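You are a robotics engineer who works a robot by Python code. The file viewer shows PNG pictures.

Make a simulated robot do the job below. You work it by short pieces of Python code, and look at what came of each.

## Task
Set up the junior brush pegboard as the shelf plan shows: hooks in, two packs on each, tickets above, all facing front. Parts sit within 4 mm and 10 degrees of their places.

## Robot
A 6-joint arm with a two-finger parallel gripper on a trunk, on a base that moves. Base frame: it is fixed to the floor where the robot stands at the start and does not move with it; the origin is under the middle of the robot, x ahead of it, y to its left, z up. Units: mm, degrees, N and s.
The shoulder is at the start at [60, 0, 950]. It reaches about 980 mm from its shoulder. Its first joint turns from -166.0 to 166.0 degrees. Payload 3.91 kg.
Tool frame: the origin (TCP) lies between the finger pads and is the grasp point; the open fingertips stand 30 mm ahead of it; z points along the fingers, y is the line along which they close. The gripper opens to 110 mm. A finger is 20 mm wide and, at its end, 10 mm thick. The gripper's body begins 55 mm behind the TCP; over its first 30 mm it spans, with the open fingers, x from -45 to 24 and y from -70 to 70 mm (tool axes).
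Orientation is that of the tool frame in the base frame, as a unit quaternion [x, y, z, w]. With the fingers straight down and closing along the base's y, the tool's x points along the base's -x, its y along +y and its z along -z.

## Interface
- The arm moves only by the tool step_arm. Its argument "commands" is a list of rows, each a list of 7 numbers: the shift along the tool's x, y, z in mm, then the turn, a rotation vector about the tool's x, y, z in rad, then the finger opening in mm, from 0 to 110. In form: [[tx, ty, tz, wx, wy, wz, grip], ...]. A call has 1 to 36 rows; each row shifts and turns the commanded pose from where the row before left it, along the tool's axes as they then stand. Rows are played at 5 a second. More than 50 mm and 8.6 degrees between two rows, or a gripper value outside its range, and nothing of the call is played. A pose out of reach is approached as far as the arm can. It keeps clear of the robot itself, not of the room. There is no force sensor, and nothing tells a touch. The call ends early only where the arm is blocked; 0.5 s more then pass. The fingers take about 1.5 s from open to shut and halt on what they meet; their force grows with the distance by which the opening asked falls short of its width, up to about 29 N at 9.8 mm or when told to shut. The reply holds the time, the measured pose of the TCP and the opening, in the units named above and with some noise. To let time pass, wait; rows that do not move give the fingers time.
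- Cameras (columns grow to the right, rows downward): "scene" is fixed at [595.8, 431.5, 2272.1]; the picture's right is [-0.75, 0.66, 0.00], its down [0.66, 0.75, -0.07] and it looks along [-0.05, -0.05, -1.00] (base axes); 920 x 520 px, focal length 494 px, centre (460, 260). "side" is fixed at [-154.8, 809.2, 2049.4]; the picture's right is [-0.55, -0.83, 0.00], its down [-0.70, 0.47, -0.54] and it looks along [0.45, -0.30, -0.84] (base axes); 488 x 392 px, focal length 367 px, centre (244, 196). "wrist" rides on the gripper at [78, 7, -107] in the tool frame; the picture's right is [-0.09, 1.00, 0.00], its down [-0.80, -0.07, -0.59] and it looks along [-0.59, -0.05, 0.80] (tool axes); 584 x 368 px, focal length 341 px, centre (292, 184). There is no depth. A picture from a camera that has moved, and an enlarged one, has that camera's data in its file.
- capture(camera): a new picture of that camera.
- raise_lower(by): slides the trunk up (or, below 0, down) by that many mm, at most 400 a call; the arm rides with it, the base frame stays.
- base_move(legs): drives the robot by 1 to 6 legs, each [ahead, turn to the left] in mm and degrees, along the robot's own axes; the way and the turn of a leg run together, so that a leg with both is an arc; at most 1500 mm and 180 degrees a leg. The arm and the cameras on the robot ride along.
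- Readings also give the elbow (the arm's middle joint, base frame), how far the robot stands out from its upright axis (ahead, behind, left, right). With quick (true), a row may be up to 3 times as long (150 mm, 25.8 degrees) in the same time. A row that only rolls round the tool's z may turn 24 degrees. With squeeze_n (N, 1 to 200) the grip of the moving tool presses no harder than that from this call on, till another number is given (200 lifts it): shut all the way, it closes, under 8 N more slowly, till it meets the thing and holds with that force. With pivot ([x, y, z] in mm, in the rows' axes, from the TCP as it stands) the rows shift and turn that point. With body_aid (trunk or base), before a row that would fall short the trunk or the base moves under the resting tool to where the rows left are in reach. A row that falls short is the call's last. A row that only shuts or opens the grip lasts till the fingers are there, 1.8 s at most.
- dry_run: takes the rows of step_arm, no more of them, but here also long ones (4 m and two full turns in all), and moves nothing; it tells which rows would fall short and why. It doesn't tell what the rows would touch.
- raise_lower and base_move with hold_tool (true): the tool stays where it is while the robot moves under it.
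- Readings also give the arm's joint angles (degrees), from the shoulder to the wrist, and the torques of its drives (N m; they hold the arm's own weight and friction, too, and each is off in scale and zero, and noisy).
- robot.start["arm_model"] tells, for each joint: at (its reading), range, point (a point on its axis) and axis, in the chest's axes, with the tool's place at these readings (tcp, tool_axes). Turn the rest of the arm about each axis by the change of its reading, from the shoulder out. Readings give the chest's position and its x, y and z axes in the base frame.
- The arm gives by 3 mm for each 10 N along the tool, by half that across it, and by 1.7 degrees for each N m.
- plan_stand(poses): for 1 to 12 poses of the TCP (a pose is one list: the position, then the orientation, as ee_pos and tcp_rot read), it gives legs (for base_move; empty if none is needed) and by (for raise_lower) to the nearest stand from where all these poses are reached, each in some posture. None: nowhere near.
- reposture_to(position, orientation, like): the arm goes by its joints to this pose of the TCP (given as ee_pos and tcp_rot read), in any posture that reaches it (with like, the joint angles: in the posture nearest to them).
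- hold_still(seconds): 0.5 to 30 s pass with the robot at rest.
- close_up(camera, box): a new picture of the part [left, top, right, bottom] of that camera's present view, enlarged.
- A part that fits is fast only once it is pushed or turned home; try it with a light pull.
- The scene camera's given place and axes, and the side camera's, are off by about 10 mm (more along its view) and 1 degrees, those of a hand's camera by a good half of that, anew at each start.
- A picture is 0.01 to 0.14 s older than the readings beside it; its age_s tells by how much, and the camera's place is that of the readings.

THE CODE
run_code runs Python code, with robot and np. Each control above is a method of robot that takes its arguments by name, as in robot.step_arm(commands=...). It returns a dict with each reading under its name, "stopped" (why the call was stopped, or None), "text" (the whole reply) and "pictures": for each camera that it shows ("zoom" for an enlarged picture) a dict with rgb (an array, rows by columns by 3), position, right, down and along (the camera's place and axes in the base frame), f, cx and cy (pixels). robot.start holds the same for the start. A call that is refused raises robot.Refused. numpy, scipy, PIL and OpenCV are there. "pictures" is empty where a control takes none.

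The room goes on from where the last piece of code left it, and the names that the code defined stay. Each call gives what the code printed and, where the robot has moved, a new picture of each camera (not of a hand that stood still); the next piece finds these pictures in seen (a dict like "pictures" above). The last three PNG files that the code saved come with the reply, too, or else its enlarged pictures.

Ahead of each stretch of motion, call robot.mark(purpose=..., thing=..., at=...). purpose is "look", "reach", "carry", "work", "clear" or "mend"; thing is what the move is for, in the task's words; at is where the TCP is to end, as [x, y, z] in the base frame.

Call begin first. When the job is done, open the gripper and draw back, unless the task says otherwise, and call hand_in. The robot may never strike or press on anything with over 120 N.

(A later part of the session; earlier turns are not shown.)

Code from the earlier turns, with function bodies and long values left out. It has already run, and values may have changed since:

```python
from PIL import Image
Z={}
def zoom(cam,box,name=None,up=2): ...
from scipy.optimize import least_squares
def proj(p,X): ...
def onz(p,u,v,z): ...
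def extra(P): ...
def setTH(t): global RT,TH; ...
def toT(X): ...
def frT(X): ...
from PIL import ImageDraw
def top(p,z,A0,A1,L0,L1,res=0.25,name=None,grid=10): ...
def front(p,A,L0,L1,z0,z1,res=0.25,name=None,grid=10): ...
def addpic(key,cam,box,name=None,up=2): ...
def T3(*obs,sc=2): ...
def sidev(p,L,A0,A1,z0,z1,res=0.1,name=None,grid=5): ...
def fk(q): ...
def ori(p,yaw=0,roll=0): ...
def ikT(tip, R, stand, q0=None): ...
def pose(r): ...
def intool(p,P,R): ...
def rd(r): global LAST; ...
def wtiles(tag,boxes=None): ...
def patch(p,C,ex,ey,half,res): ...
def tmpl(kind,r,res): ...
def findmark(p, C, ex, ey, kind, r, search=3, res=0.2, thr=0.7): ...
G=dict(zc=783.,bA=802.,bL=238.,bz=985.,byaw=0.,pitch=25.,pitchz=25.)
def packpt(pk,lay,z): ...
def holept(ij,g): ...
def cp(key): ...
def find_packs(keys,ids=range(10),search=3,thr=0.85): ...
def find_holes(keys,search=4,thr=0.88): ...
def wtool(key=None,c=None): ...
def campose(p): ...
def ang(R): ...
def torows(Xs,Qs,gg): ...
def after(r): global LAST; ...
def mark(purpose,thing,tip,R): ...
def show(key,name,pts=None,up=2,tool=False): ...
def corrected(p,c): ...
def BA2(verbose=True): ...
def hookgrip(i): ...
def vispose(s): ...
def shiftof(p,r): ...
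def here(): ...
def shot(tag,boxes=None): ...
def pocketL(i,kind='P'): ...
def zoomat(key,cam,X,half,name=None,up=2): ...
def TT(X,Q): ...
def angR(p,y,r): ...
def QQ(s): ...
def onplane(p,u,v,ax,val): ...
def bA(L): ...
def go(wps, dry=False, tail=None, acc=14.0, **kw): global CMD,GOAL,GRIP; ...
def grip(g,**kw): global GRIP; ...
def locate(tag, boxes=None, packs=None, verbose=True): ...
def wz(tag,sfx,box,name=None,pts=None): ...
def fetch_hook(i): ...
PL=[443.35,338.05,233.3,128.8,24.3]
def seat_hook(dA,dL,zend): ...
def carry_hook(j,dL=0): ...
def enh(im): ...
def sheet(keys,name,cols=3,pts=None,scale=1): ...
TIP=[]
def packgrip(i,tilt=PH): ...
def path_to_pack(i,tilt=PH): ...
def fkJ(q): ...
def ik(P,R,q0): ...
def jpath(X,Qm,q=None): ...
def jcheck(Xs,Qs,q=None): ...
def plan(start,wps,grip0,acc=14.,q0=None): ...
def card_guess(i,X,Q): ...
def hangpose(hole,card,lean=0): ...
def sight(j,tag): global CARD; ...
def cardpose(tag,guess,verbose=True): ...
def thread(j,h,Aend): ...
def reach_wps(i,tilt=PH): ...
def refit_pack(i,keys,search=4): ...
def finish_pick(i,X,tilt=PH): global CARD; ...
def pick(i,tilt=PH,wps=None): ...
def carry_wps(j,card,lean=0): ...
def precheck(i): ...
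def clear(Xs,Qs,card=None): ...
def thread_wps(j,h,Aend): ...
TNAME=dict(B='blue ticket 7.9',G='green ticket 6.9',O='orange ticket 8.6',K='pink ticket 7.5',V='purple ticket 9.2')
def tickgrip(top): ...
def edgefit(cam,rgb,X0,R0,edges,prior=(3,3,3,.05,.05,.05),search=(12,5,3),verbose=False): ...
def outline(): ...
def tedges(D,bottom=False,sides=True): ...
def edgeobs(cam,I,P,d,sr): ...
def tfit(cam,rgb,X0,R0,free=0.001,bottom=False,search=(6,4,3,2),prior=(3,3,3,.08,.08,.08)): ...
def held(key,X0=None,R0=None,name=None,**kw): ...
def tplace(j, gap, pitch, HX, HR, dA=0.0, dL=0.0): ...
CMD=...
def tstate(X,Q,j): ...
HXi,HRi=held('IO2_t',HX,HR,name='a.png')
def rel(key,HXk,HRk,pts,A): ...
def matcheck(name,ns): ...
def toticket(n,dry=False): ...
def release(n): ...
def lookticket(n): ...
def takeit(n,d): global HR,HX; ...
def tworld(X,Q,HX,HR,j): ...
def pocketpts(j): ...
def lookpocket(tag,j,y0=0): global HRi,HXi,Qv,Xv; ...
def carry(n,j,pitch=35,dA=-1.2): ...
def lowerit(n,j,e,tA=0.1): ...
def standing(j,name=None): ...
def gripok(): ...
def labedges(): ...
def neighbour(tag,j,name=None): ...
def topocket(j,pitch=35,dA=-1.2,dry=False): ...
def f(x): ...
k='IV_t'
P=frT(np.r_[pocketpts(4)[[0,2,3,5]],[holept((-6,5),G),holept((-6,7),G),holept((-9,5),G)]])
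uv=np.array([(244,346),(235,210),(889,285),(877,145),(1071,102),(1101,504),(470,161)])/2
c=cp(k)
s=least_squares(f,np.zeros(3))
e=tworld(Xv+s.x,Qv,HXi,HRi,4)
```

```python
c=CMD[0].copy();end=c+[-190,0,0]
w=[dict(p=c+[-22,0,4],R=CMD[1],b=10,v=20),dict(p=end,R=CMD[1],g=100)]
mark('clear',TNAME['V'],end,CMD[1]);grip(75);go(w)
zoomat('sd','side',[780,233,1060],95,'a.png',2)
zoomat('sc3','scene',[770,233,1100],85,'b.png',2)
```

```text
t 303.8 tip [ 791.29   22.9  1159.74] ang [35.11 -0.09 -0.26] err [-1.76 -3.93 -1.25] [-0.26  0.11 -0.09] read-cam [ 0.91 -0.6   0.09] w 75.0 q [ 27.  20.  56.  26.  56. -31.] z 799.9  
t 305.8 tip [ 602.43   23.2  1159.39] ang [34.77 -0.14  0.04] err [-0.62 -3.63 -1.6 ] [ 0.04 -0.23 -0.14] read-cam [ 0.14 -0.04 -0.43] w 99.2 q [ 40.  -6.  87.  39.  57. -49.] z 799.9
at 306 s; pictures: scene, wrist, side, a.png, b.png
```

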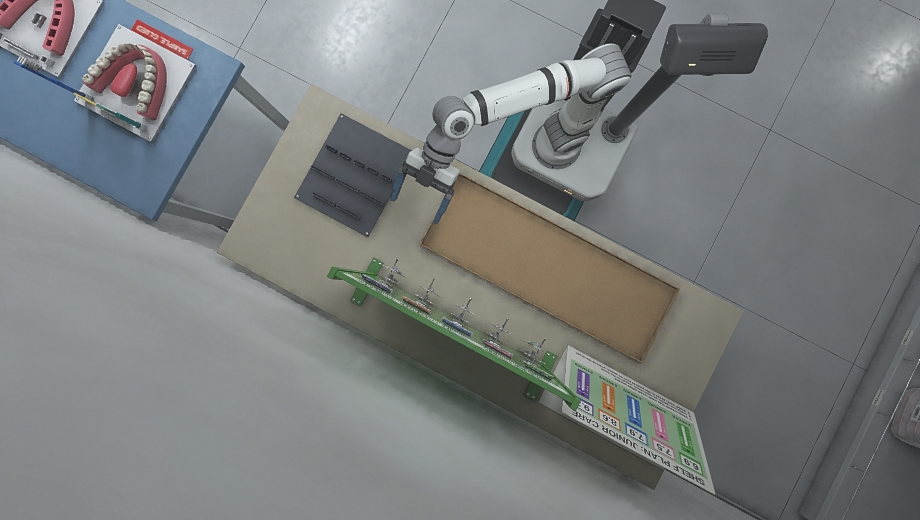

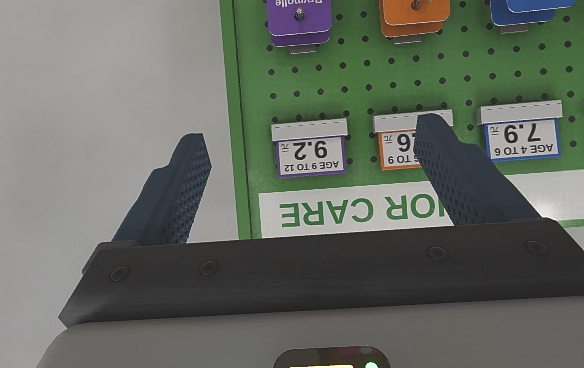

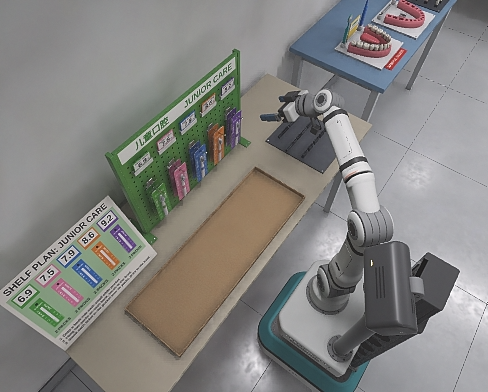

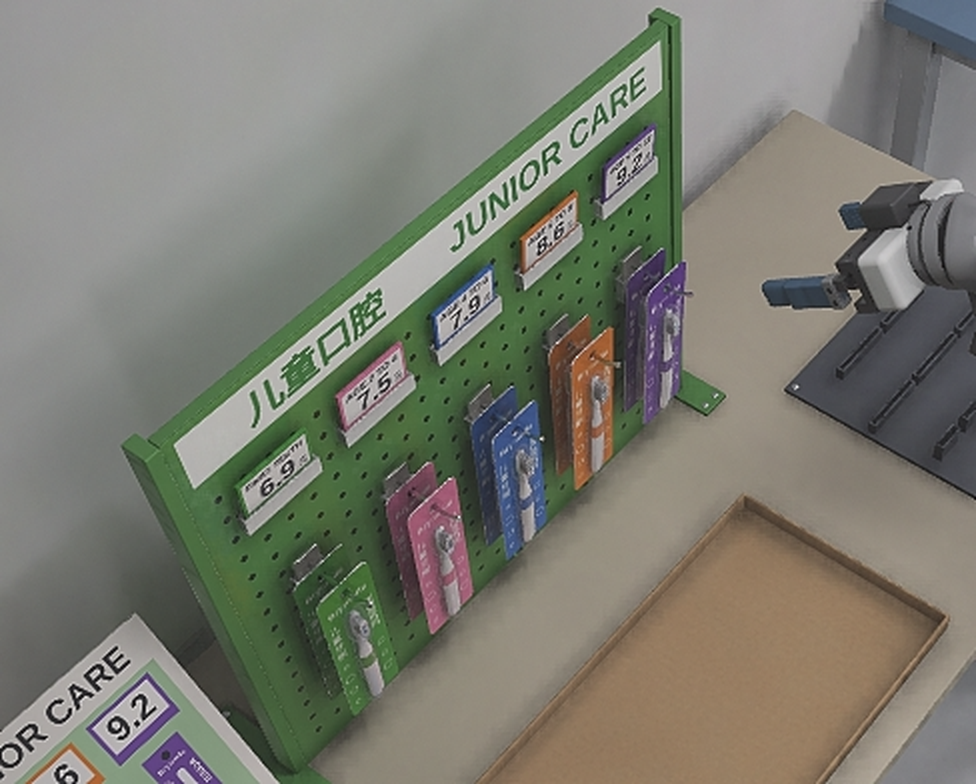

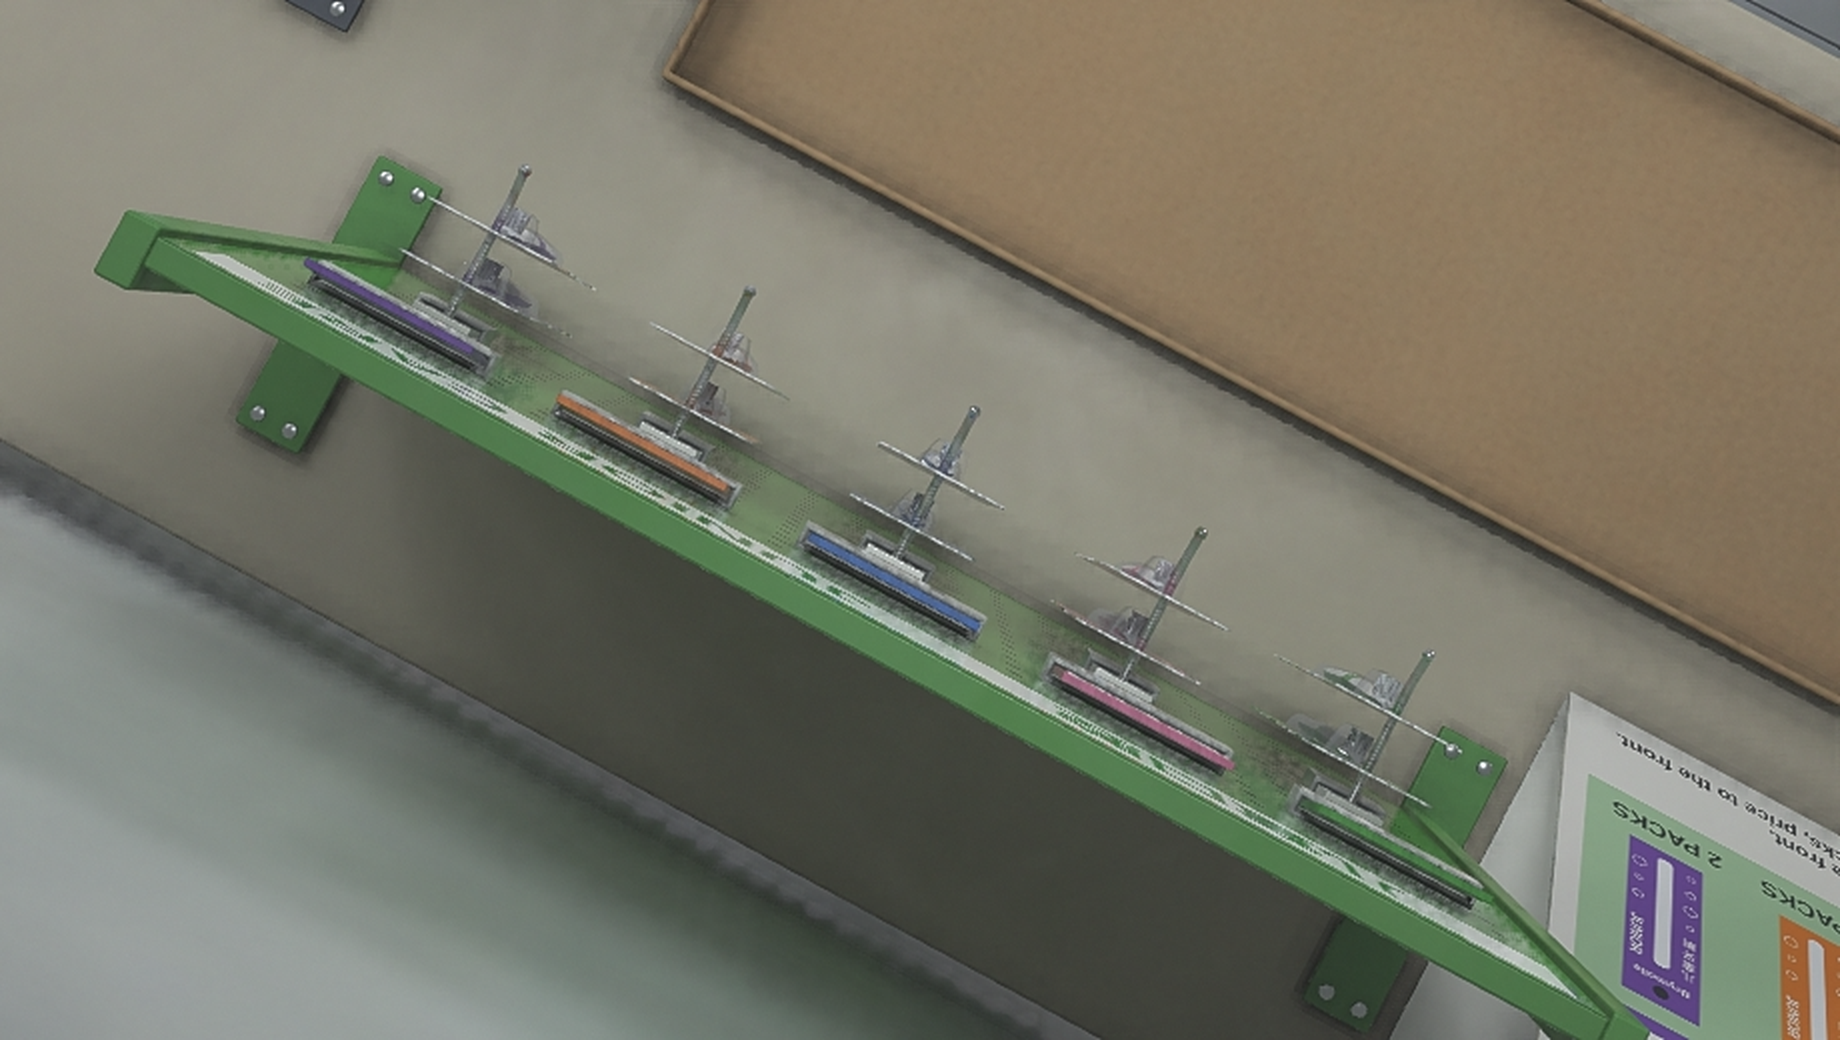

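```python
z=zoom('scene',[545,335,725,500],None);Image.fromarray(z['rgb']).rotate(180+20,expand=True,resample=Image.BICUBIC).resize((1500,1150),Image.LANCZOS).save('a.png')
ims=[]
for j in range(5):
    T=np.array([bA(PL[j])-5,PL[j]+.1,1124.]);zoomat('sc3','scene',T+[-25,0,0],26,None)
    p=cp('sc3');I=Image.fromarray(Z['sc3']['rgb']);D=ImageDraw.Draw(I)
    for X in [frT(T+[x,s*35,52]) for s in(-1,1) for x in(-6,0)]+[frT(TIP[j])]:
        u,v=proj(p,X);D.line([(u-4,v),(u+4,v)],fill='red');D.line([(u,v-4),(u,v+4)],fill='red')
    ims.append(I.crop((150,0,770,520)))
S=Image.new('RGB',(620*3,1040))
for i,I in enumerate(ims):S.paste(I,(620*(i%3),520*(i//3)))
S.save('b.png')
ims=[]
for j in range(5):
    zoomat('sd','side',[775,PL[j],1040],46,None);ims.append(Image.fromarray(Z['sd']['rgb']).resize((610,490),Image.LANCZOS))
S=Image.new('RGB',(610*3,980))
for i,I in enumerate(ims):S.paste(I,(610*(i%3),490*(i//3)))
S.save('c.png')
```

```text
at 306 s; pictures: a.png, b.png, c.png
```

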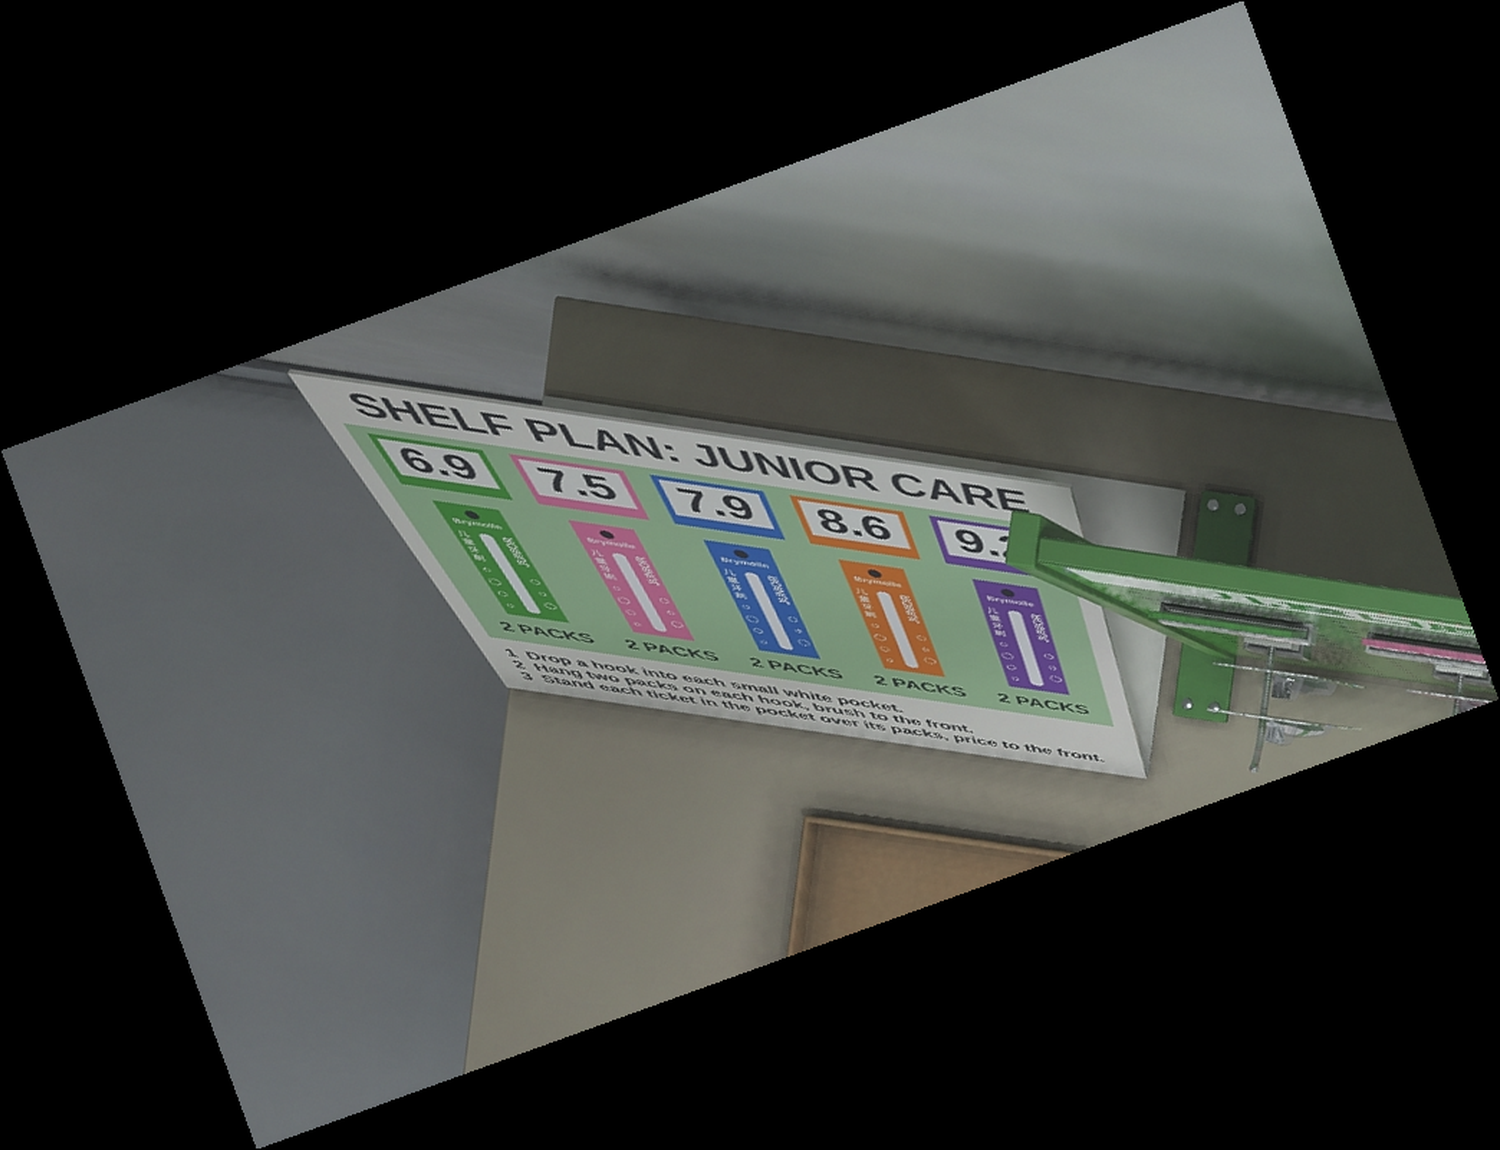

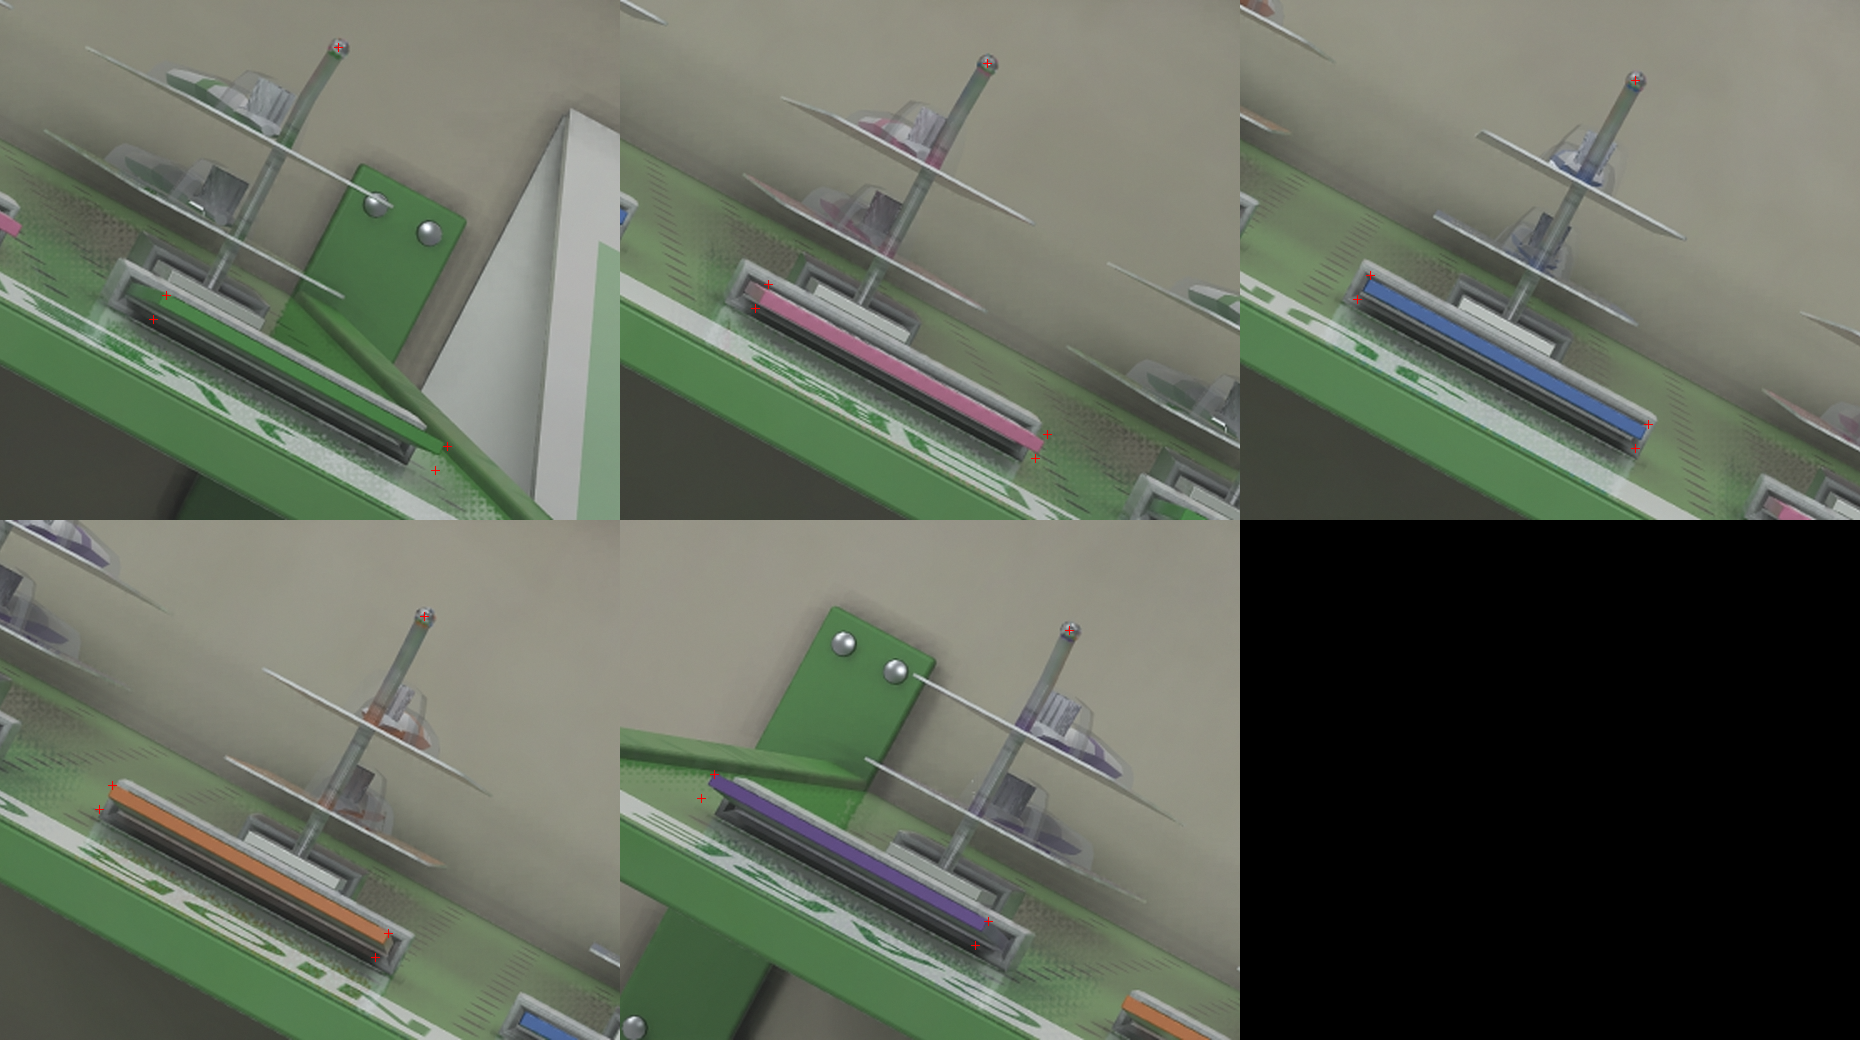

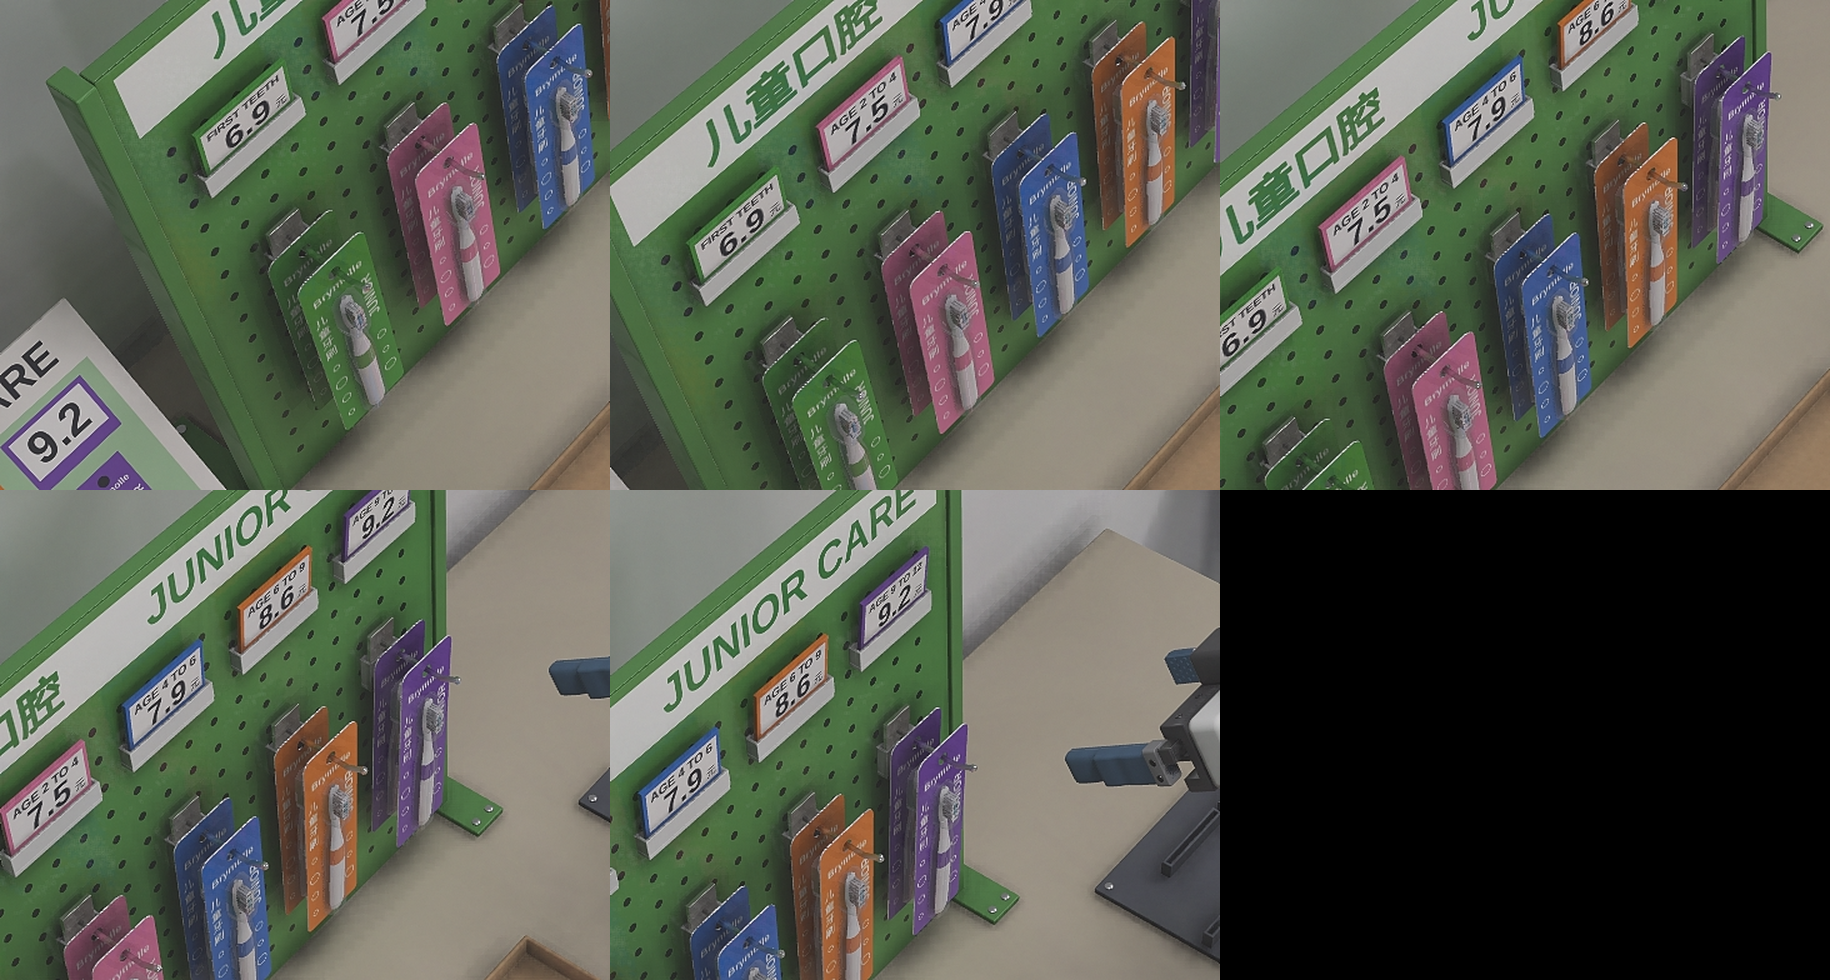

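Request:
hand_in()

```text
Handed in.
```

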